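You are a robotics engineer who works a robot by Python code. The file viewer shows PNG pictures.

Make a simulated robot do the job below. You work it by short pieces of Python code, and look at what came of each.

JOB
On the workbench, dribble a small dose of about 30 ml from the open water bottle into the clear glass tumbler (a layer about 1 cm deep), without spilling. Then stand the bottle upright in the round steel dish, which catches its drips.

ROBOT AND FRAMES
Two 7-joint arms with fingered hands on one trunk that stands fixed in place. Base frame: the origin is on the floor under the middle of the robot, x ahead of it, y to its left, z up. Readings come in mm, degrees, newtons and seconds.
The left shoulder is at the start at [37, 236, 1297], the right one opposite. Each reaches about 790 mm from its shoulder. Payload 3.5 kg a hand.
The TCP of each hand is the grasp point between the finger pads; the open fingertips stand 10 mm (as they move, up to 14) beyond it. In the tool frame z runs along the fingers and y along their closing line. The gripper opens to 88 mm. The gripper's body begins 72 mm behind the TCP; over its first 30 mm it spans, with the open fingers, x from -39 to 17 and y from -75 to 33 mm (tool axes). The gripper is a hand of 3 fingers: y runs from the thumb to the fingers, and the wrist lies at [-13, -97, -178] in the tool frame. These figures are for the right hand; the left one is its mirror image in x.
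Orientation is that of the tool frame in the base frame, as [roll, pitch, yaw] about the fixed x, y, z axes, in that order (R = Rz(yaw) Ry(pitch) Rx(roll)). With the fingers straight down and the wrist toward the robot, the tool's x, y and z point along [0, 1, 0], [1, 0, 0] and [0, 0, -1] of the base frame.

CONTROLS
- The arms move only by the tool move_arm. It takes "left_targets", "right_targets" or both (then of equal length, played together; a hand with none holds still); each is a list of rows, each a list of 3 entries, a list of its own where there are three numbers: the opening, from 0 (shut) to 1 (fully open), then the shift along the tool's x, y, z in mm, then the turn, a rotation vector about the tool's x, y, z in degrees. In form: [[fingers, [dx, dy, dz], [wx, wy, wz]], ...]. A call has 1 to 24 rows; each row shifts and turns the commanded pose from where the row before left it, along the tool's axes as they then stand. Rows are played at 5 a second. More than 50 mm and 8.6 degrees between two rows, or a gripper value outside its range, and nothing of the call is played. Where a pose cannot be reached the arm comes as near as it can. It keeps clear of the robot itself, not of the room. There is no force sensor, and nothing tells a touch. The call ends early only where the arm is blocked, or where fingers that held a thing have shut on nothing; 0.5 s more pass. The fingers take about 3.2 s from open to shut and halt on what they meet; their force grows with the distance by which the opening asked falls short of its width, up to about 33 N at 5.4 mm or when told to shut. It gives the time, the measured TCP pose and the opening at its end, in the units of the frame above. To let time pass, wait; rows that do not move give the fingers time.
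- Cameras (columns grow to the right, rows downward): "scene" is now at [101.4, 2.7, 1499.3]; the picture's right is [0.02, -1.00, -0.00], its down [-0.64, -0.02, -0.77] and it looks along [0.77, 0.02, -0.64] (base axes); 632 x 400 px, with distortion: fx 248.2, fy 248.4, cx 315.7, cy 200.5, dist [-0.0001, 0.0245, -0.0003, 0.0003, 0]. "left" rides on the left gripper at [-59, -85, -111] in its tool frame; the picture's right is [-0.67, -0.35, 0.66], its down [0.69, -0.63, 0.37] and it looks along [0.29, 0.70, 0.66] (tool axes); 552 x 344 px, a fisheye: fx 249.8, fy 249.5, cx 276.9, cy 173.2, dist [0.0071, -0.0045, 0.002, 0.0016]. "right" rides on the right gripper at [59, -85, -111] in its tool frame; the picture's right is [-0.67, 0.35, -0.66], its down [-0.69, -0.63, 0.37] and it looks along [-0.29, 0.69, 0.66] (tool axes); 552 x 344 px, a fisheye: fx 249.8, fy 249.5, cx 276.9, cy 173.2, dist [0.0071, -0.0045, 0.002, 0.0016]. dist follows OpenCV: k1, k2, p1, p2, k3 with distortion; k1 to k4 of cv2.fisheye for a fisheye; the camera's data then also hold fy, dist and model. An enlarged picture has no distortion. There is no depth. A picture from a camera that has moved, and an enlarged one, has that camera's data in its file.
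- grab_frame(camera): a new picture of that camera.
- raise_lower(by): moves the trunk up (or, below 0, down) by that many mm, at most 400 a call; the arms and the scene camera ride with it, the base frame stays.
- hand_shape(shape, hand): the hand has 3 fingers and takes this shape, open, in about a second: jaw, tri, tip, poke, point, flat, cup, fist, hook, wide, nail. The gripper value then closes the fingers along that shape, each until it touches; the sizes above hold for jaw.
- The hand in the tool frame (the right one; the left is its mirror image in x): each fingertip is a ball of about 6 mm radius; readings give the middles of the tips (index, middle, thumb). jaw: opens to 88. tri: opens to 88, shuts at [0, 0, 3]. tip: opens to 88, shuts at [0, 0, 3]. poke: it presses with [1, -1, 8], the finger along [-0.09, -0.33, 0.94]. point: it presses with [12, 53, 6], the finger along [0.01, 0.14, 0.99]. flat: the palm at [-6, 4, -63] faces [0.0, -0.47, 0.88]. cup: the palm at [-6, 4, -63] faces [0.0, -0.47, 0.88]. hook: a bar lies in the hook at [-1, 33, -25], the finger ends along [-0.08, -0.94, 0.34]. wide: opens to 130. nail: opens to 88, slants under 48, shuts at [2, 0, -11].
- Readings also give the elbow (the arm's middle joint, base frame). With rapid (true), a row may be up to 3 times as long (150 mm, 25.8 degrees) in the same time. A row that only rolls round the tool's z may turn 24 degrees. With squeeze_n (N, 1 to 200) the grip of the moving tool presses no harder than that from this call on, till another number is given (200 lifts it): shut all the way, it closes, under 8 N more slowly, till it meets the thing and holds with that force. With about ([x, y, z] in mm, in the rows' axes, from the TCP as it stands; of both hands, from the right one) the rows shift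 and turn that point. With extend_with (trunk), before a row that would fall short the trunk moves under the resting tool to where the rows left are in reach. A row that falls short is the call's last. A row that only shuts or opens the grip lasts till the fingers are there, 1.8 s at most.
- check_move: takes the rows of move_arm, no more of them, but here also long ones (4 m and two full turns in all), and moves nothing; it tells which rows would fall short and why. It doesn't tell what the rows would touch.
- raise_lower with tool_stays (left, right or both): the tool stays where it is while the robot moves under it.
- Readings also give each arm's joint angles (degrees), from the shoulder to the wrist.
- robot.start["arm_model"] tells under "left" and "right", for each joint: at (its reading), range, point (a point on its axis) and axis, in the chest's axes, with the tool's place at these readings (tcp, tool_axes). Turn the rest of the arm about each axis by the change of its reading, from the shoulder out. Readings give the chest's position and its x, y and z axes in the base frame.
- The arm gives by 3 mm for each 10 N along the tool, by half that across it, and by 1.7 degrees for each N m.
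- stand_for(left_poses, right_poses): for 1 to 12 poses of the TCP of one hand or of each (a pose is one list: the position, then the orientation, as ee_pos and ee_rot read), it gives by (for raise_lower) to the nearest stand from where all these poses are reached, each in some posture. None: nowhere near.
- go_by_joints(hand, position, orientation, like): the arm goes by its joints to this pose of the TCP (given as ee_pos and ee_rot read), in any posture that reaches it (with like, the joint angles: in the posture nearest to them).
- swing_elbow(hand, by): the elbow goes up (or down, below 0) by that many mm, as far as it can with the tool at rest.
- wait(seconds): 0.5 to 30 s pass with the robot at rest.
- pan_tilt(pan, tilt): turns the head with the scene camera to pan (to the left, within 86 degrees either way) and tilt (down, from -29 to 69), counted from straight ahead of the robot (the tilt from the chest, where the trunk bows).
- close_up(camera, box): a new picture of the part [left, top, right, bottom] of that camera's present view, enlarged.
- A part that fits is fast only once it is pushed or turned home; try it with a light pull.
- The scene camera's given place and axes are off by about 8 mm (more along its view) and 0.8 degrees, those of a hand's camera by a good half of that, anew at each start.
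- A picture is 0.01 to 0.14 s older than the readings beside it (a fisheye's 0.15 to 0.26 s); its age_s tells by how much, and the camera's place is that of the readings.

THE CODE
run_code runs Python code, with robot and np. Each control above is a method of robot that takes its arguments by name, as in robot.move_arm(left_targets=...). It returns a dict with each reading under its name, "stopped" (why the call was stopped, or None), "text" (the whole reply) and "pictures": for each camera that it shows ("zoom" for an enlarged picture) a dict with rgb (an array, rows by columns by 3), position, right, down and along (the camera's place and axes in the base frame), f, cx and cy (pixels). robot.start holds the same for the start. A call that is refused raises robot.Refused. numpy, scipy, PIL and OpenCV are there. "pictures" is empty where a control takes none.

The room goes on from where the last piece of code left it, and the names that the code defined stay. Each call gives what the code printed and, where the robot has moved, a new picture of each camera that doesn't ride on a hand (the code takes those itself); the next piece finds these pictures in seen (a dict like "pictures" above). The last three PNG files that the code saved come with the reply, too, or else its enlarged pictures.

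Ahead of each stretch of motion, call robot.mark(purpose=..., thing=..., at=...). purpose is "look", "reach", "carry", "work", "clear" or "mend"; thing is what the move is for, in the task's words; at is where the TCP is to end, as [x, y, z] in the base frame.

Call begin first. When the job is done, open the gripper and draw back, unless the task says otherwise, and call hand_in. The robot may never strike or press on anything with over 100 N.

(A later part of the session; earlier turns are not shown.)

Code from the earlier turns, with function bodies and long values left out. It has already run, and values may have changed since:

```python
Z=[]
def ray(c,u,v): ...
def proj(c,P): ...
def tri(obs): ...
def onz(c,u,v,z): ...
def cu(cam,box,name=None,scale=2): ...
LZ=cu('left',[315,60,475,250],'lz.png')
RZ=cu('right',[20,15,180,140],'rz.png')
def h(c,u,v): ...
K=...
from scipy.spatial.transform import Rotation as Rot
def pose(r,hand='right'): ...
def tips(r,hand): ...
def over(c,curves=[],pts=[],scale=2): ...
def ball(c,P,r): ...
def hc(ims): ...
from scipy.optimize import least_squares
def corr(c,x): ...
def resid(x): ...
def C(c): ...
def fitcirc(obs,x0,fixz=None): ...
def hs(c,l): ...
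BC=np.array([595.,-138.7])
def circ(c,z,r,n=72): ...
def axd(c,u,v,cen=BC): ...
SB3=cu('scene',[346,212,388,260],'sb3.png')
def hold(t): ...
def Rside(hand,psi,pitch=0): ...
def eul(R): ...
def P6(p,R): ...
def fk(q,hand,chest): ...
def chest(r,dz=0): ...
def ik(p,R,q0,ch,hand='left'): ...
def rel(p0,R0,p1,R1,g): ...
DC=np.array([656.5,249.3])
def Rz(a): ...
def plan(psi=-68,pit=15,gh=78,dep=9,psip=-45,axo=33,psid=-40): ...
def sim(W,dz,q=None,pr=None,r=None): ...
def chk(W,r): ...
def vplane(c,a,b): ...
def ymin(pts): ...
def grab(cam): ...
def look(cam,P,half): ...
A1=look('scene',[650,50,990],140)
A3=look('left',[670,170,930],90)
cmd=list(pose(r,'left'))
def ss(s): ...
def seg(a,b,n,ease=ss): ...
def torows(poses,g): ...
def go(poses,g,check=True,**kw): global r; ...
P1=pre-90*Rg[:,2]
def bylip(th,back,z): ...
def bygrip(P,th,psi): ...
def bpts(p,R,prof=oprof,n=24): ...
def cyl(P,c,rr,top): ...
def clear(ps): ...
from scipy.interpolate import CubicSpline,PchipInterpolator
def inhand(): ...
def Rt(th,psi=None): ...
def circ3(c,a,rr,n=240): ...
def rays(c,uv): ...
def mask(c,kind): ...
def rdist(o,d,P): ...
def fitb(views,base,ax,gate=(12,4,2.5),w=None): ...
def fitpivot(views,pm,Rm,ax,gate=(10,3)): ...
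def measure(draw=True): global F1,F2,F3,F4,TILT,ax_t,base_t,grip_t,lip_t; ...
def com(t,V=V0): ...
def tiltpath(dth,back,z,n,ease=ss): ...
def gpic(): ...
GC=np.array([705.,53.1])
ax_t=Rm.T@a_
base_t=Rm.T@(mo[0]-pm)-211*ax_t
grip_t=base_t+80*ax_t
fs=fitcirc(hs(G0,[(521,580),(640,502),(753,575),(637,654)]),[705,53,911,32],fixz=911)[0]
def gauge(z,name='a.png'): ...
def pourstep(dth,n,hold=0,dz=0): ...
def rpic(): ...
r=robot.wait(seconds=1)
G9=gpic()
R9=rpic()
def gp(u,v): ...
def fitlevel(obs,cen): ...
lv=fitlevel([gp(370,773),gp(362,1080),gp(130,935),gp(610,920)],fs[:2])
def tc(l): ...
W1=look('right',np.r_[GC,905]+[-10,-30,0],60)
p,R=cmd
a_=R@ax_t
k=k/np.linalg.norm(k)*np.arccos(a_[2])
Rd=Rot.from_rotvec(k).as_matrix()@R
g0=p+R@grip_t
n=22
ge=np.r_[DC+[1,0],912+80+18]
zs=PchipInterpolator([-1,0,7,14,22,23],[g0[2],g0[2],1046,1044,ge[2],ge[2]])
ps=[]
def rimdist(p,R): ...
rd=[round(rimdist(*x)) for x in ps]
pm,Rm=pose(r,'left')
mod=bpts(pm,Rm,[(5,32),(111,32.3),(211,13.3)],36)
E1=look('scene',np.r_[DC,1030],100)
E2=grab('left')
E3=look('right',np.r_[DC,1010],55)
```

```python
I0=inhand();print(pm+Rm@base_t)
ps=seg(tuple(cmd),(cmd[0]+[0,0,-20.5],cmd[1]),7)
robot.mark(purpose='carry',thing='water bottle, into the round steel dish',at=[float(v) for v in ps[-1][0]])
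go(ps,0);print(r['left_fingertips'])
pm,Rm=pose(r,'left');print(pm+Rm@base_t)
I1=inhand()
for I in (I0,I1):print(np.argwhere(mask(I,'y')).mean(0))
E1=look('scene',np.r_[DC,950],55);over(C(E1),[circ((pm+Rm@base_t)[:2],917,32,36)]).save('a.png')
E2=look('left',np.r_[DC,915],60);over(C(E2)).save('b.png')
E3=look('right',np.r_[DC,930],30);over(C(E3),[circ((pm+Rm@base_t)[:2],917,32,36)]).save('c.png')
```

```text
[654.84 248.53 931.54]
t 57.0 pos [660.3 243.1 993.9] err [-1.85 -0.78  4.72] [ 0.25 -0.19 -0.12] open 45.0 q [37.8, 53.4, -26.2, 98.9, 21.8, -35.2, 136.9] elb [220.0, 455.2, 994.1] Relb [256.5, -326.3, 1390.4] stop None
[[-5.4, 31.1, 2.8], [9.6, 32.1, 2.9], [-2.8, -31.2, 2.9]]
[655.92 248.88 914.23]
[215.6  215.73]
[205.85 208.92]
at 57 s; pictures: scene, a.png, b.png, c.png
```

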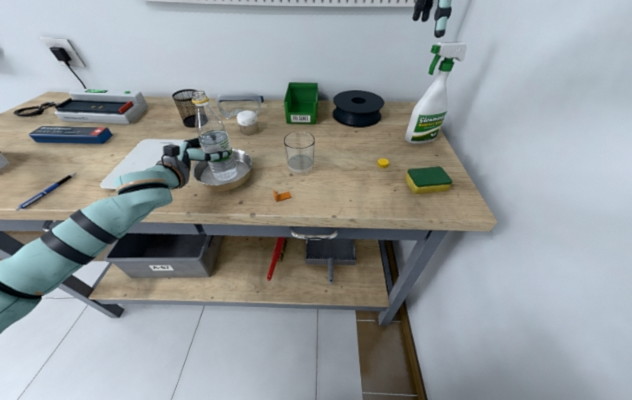

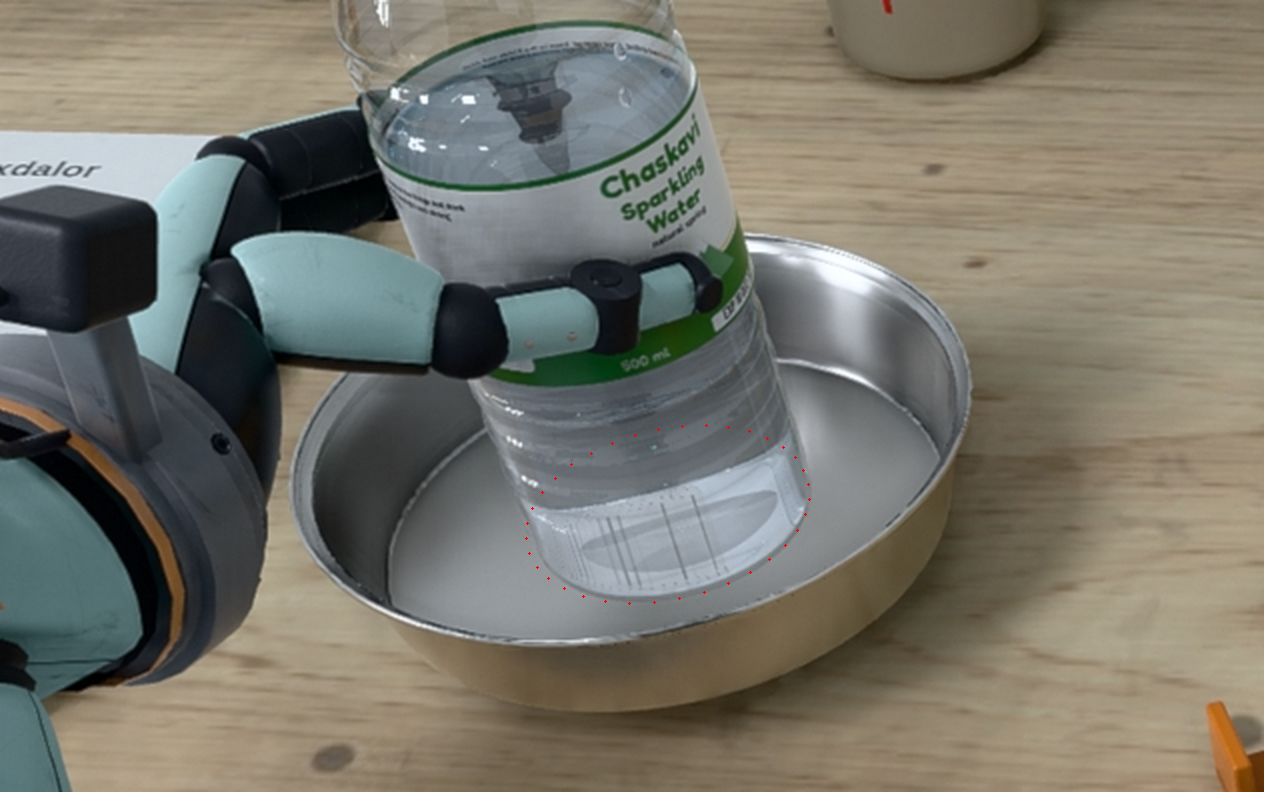

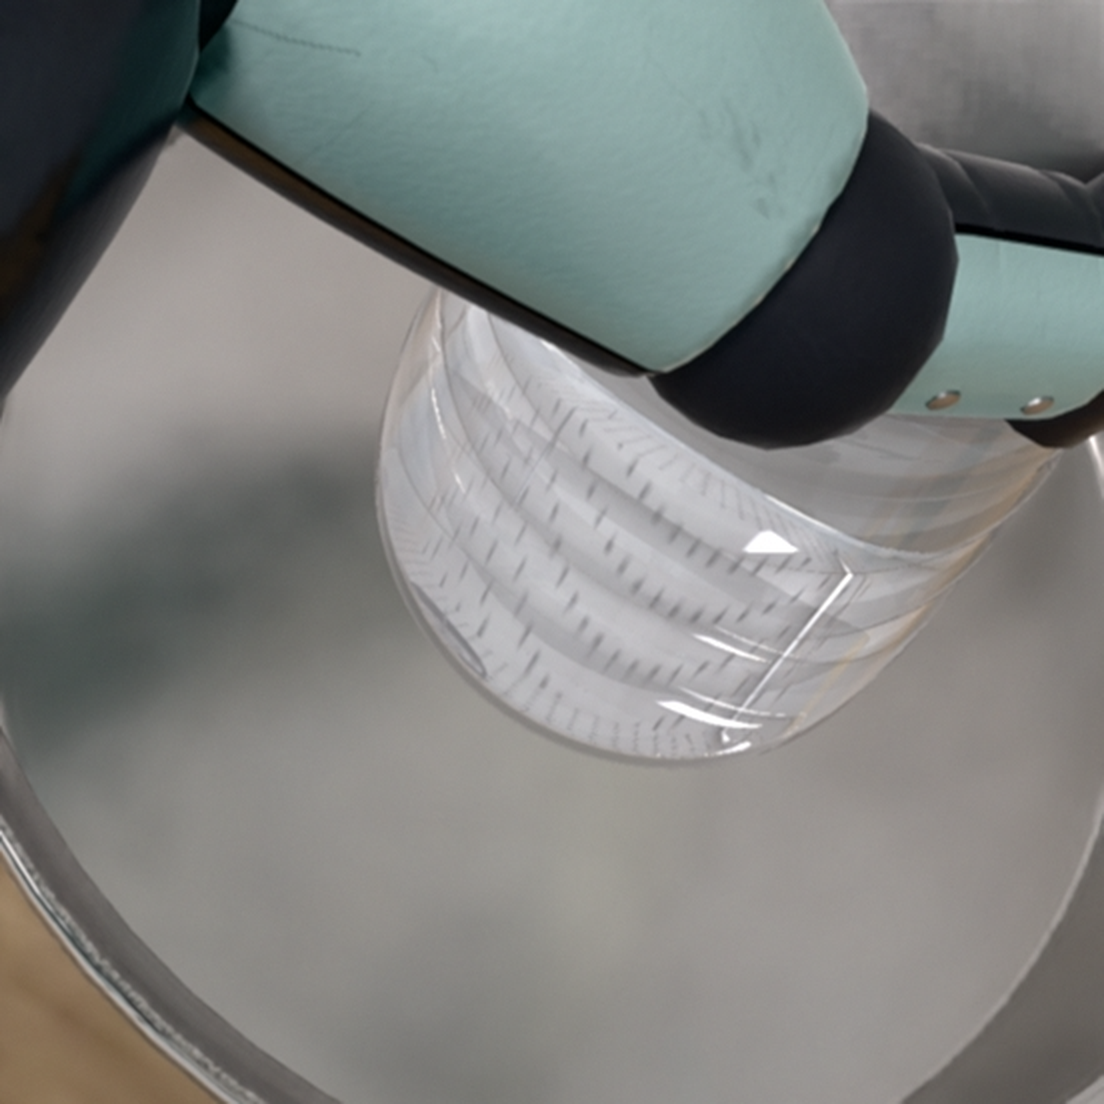

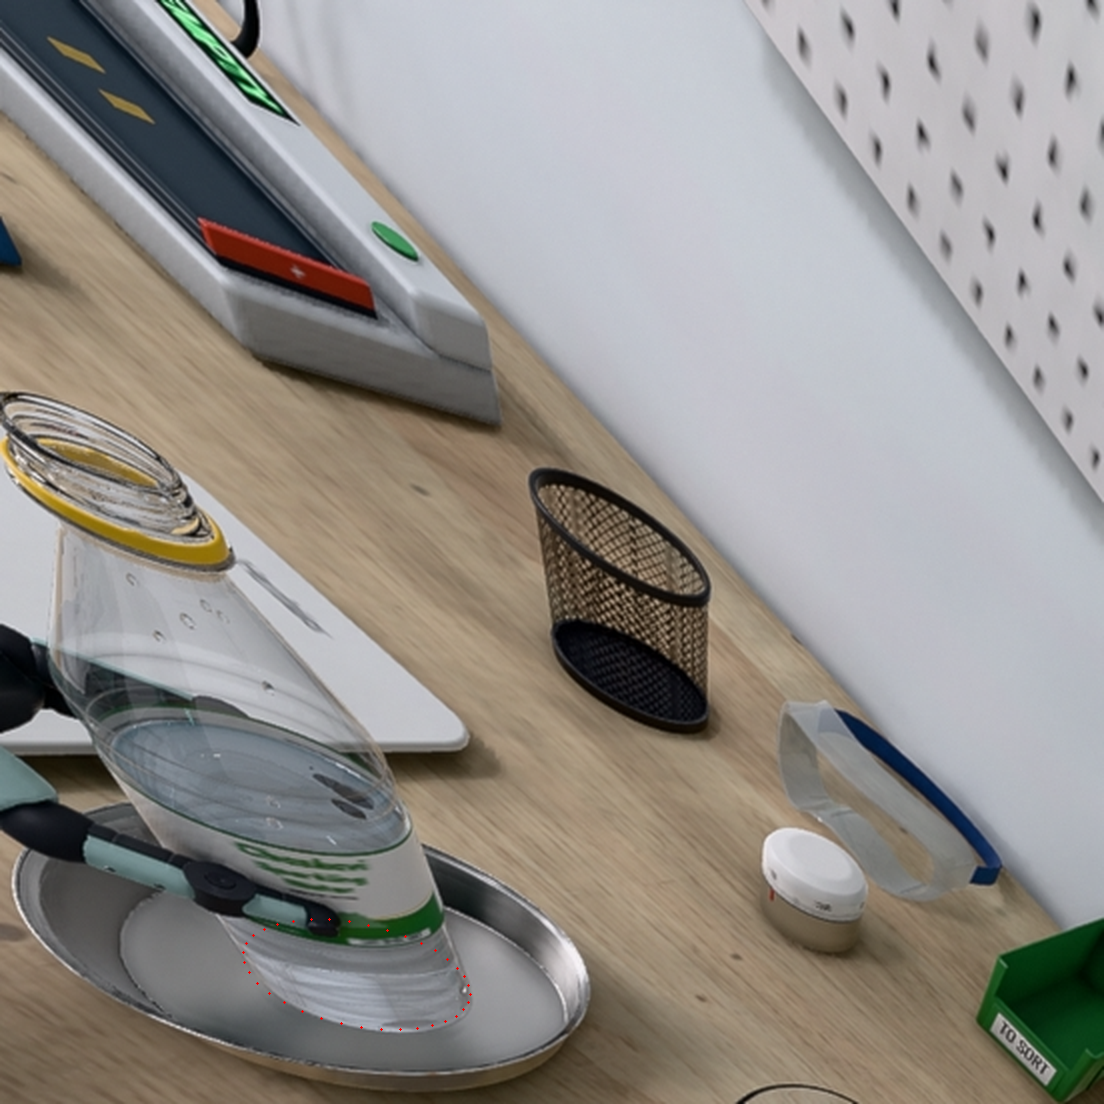

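```python
p,R=cmd;zh=np.r_[R[:2,2],0];zh/=np.linalg.norm(zh)
pend=p-115*zh+[0,0,60]
sim([(p-60*zh+[0,0,20],R),(pend,R)],0,r=r)
robot.mark(purpose='clear',thing='water bottle in the round steel dish',at=[float(v) for v in pend])
go([(p,R)],1);print(r['left_fingertips'])
assert r['left_opening']>82
P1=p-70*zh+[0,0,14];ps=[]
for s in np.linspace(0,1,10)[1:]:
    u=ss(s);ps.append(((1-u)**2*p+2*u*(1-u)*P1+u*u*pend,R))
go(ps,1)
E1=look('scene',np.r_[DC,1015]+[0,-70,0],105);over(C(E1),[circ(DC,913+211,13.3,36)]).save('a.png')
E2=look('scene',np.r_[DC,1015],40);over(C(E2)).save('b.png')
E3=look('left',np.r_[GC,935],35);over(C(E3)).save('c.png')
```

```text
[ 623.  289. 1009.] [ 30.  63. -22. 106.  25. -32. 138.] err 0.0 elbow [ 181.  492. 1016.] wrist [ 436.  360. 1040.] bend 28 28
[ 587.  331. 1049.] [ 22.  76. -15. 112.  31. -28. 141.] err 0.0 elbow [ 141.  526. 1068.] wrist [ 400.  402. 1080.] bend 24 24
t 59.3 pos [659.9 243.4 990.5] err [-2.25 -0.48  1.32] [0.32 0.05 0.  ] open 81.8 q [37.7, 53.3, -26.3, 98.8, 21.8, -35.3, 137.0] elb [222.6, 453.4, 993.4] Relb [257.9, -320.9, 1387.8] stop None
[[-4.4, 48.8, 2.4], [10.0, 50.1, 3.7], [0.0, -49.7, 1.4]]
Traceback (most recent call last):
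  File "code40", line 6, in <module>
    assert r['left_opening']>82
           ^^^^^^^^^^^^^^^^^^^^
AssertionError
at 59 s; pictures: scene
```

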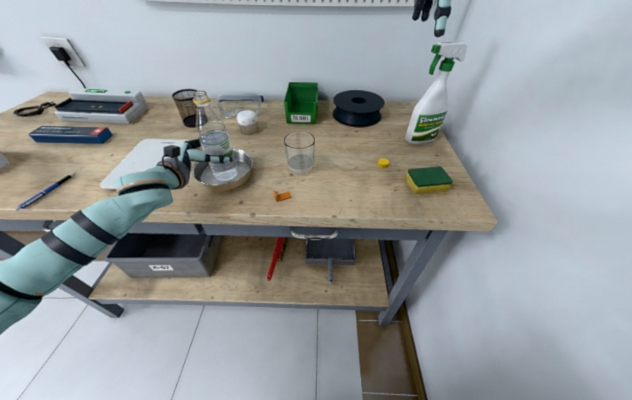

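```python
P1=p-70*zh+[0,0,14];ps=[]
for s in np.linspace(0,1,10)[1:]:
    u=ss(s);ps.append(((1-u)**2*p+2*u*(1-u)*P1+u*u*pend,R))
go(ps,1)
E1=look('scene',np.r_[DC,1015]+[0,-70,0],105);over(C(E1),[circ(DC,913+211,13.3,36)]).save('a.png')
E2=look('scene',np.r_[DC,1015],40);over(C(E2)).save('b.png')
E3=look('left',np.r_[GC,935],35);over(C(E3)).save('c.png')
```

```text
t 64.4 pos [ 586.8  331.1 1050.7] err [-0.63 -0.19  1.52] [ 0.18  0.08 -0.08] open 81.8 q [21.8, 77.4, -13.9, 112.4, 32.2, -28.2, 141.7] elb [135.9, 527.8, 1072.3] Relb [257.9, -320.9, 1387.8] stop None
at 67 s; pictures: scene, a.png, b.png, c.png
```

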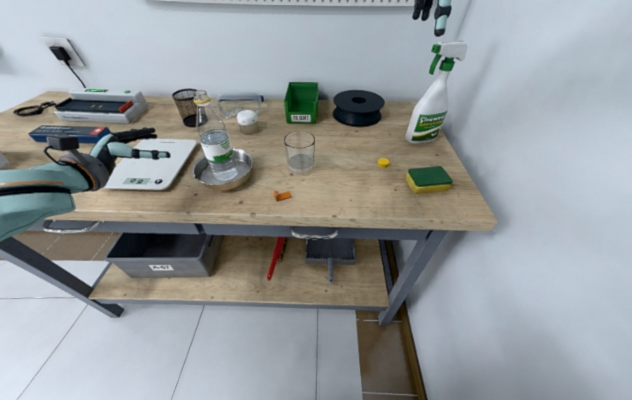

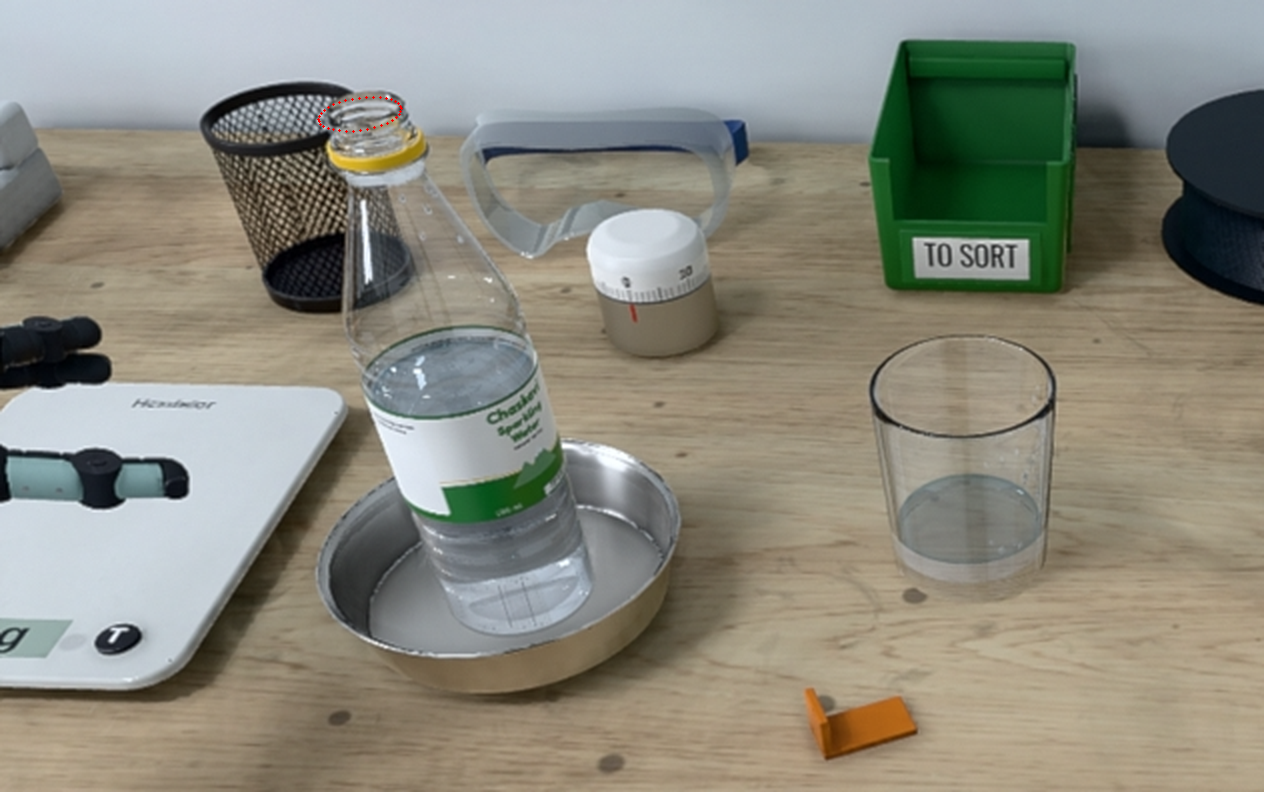

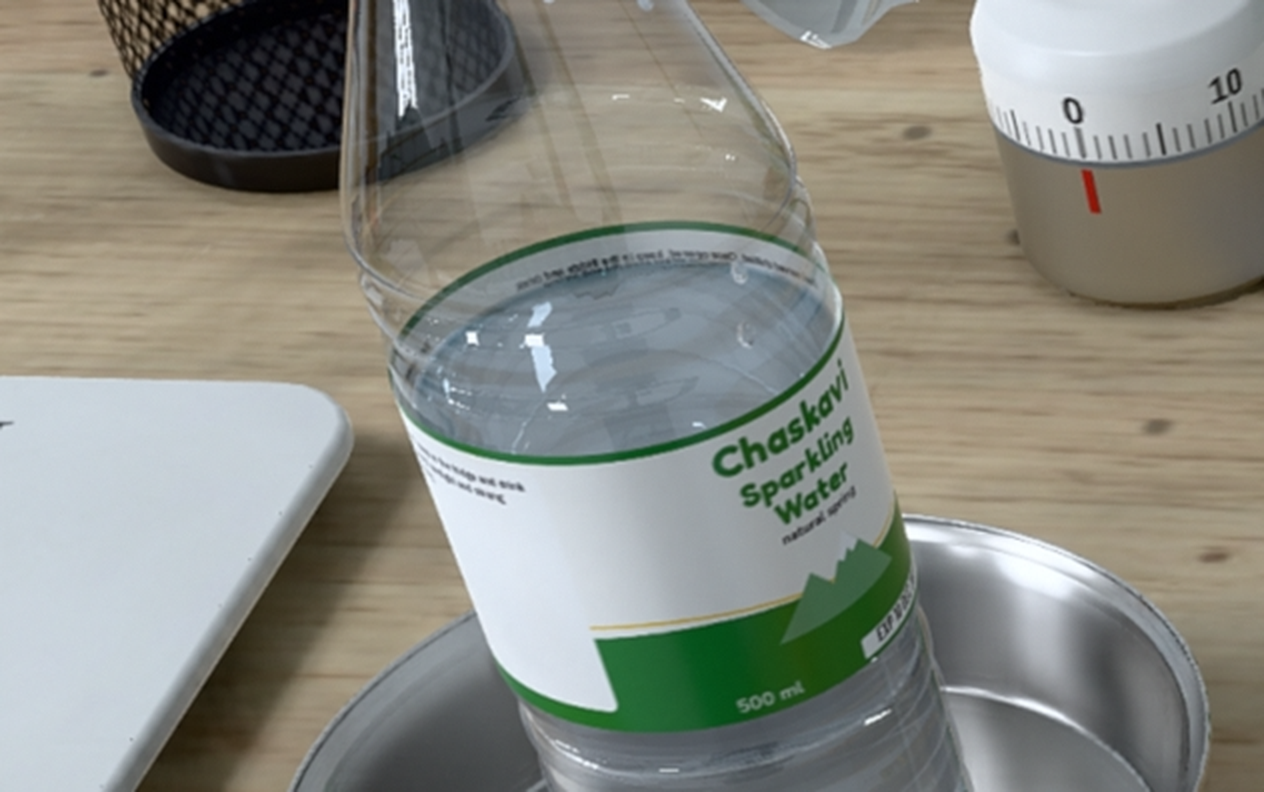

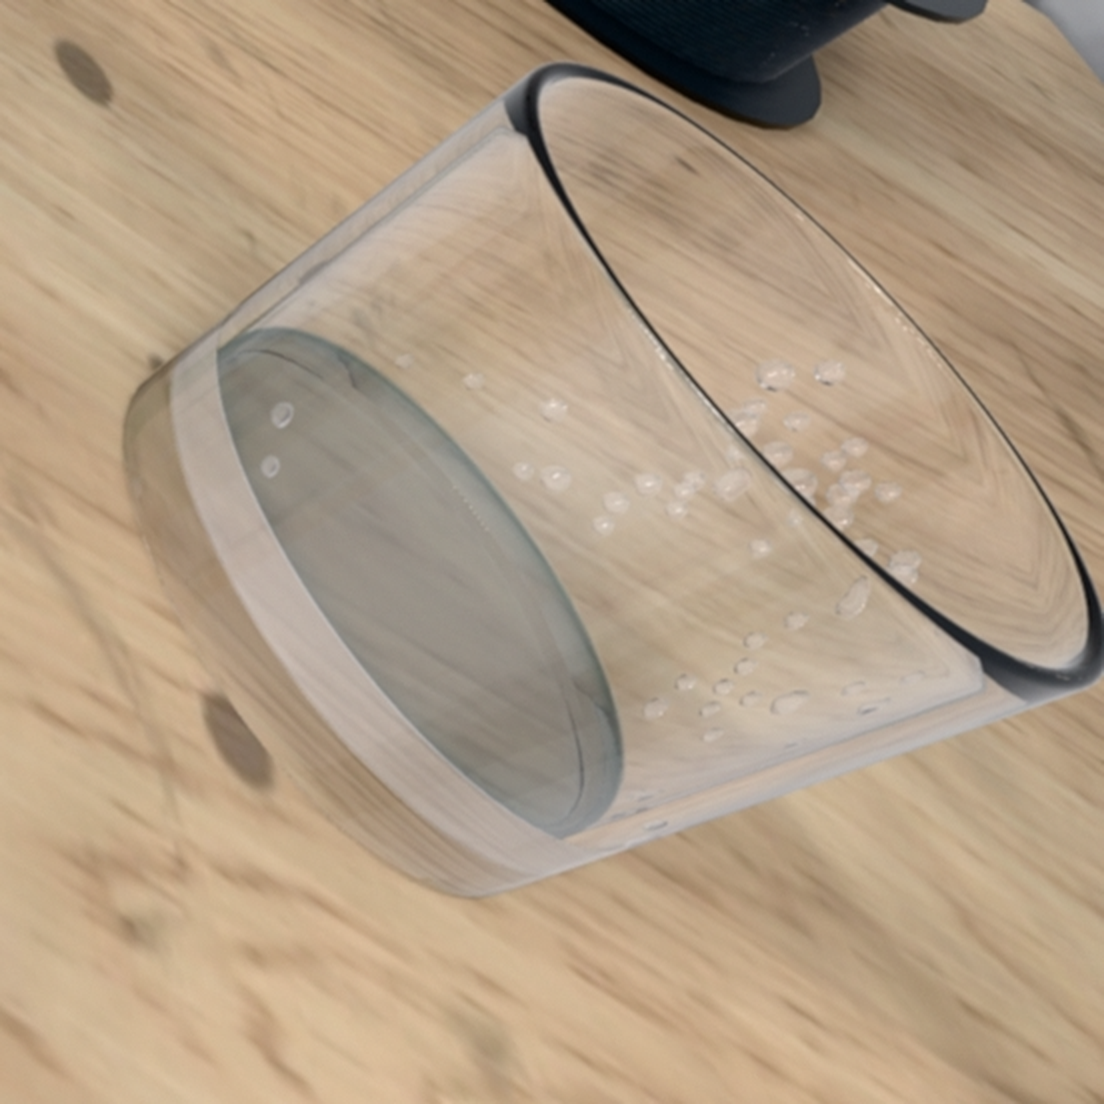

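```python
def oncyl(o,cen,rr,far):
    p,d=ray(C(o[0]),o[1],o[2]);e=p[:2]-cen;A=d[:2]@d[:2];B=e@d[:2];t=(-B+(1 if far else -1)*np.sqrt(B*B-A*(e@e-rr*rr)))/A;return (p+t*d)[2]
gs=fitcirc(hs(E3,[(275,327),(622,750),(320,620),(480,478),(450,768)])+[gp(370,773),gp(362,1080),gp(130,935),gp(610,920)],[705,53,922,33]);print(gs)
cg=gs[0][:2];print('depth',oncyl(h(E3,320,620),cg,33,0)-oncyl(h(E3,277,655),cg,32.4,0))
lab=fitcirc(hs(E2,[(680,221),(570,457),(388,365),(843,300),(500,258),(740,412)]),[656,249,1024,32],fixz=1024.5)[0];print(lab)
aft=oncyl(h(E2,660,261),lab[:2],lab[3]-1,1)-oncyl(h(E2,660,222),lab[:2],lab[3],1)
bef=oncyl(h(SB3,690,287),BC,30.5,0)-oncyl(h(SB3,680,324),BC,32.3,0)
print(bef,aft,(bef-aft)*np.pi*30.7**2/1e3)
over(look('right',np.r_[GC,905]+[0,10,0],75)).save('a.png');over(look('scene',[700,60,905],90)).save('b.png')
```

```text
(array([702.1,  54. , 924.8,  33.1]), np.float64(1.1))
depth 9.95832037144396
[ 658.4  248.3 1024.5   32.3]
6.77787593060259 -6.157023646660491 38.29919845950259
at 70 s; pictures: a.png, b.png
```

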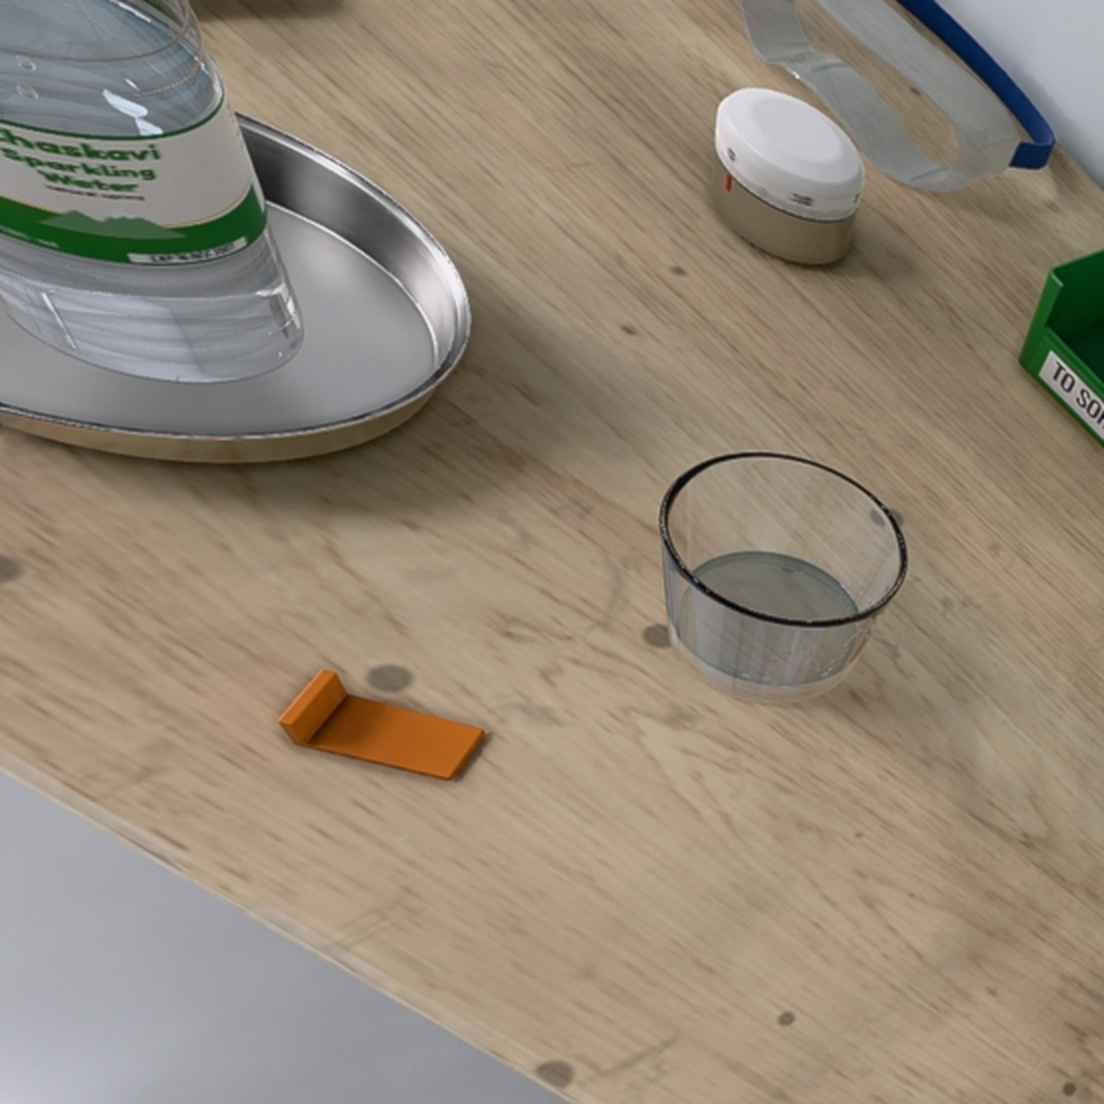

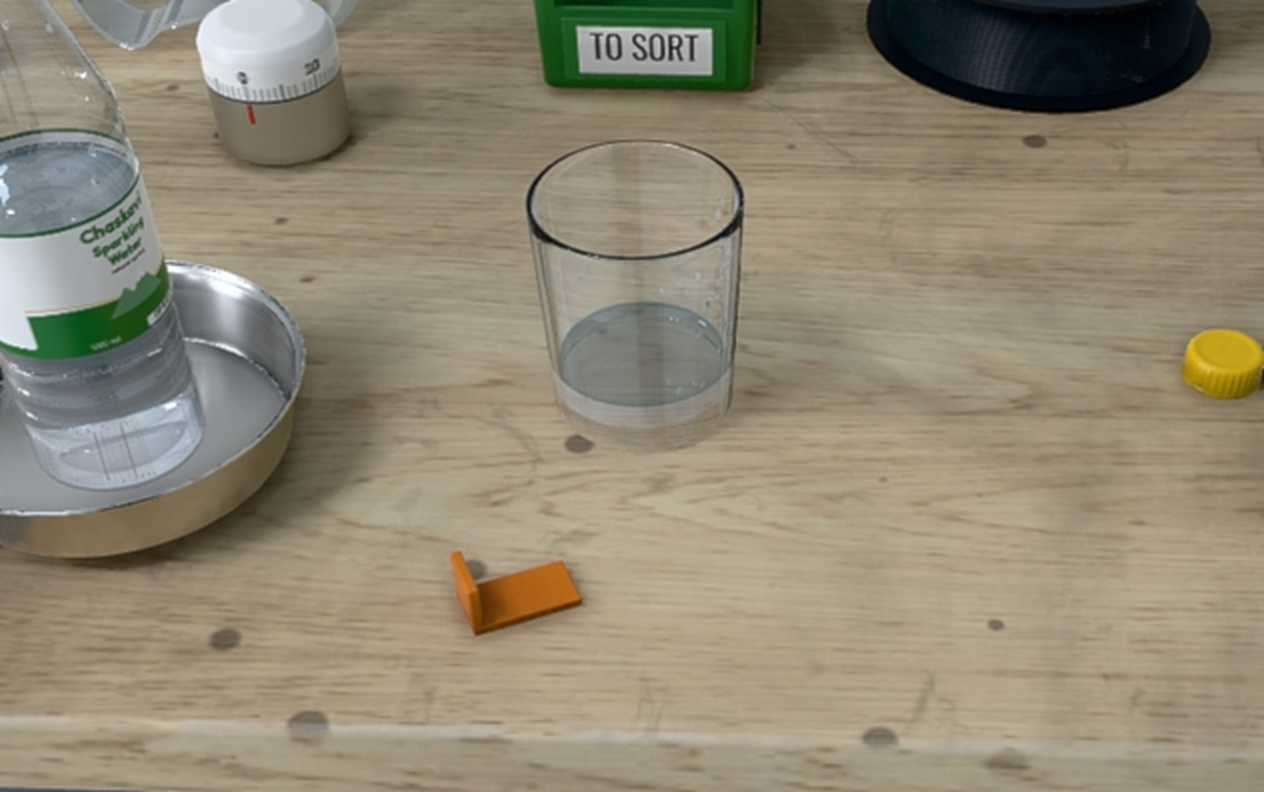

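Request:
hand_in()

```text
Handed in.
```

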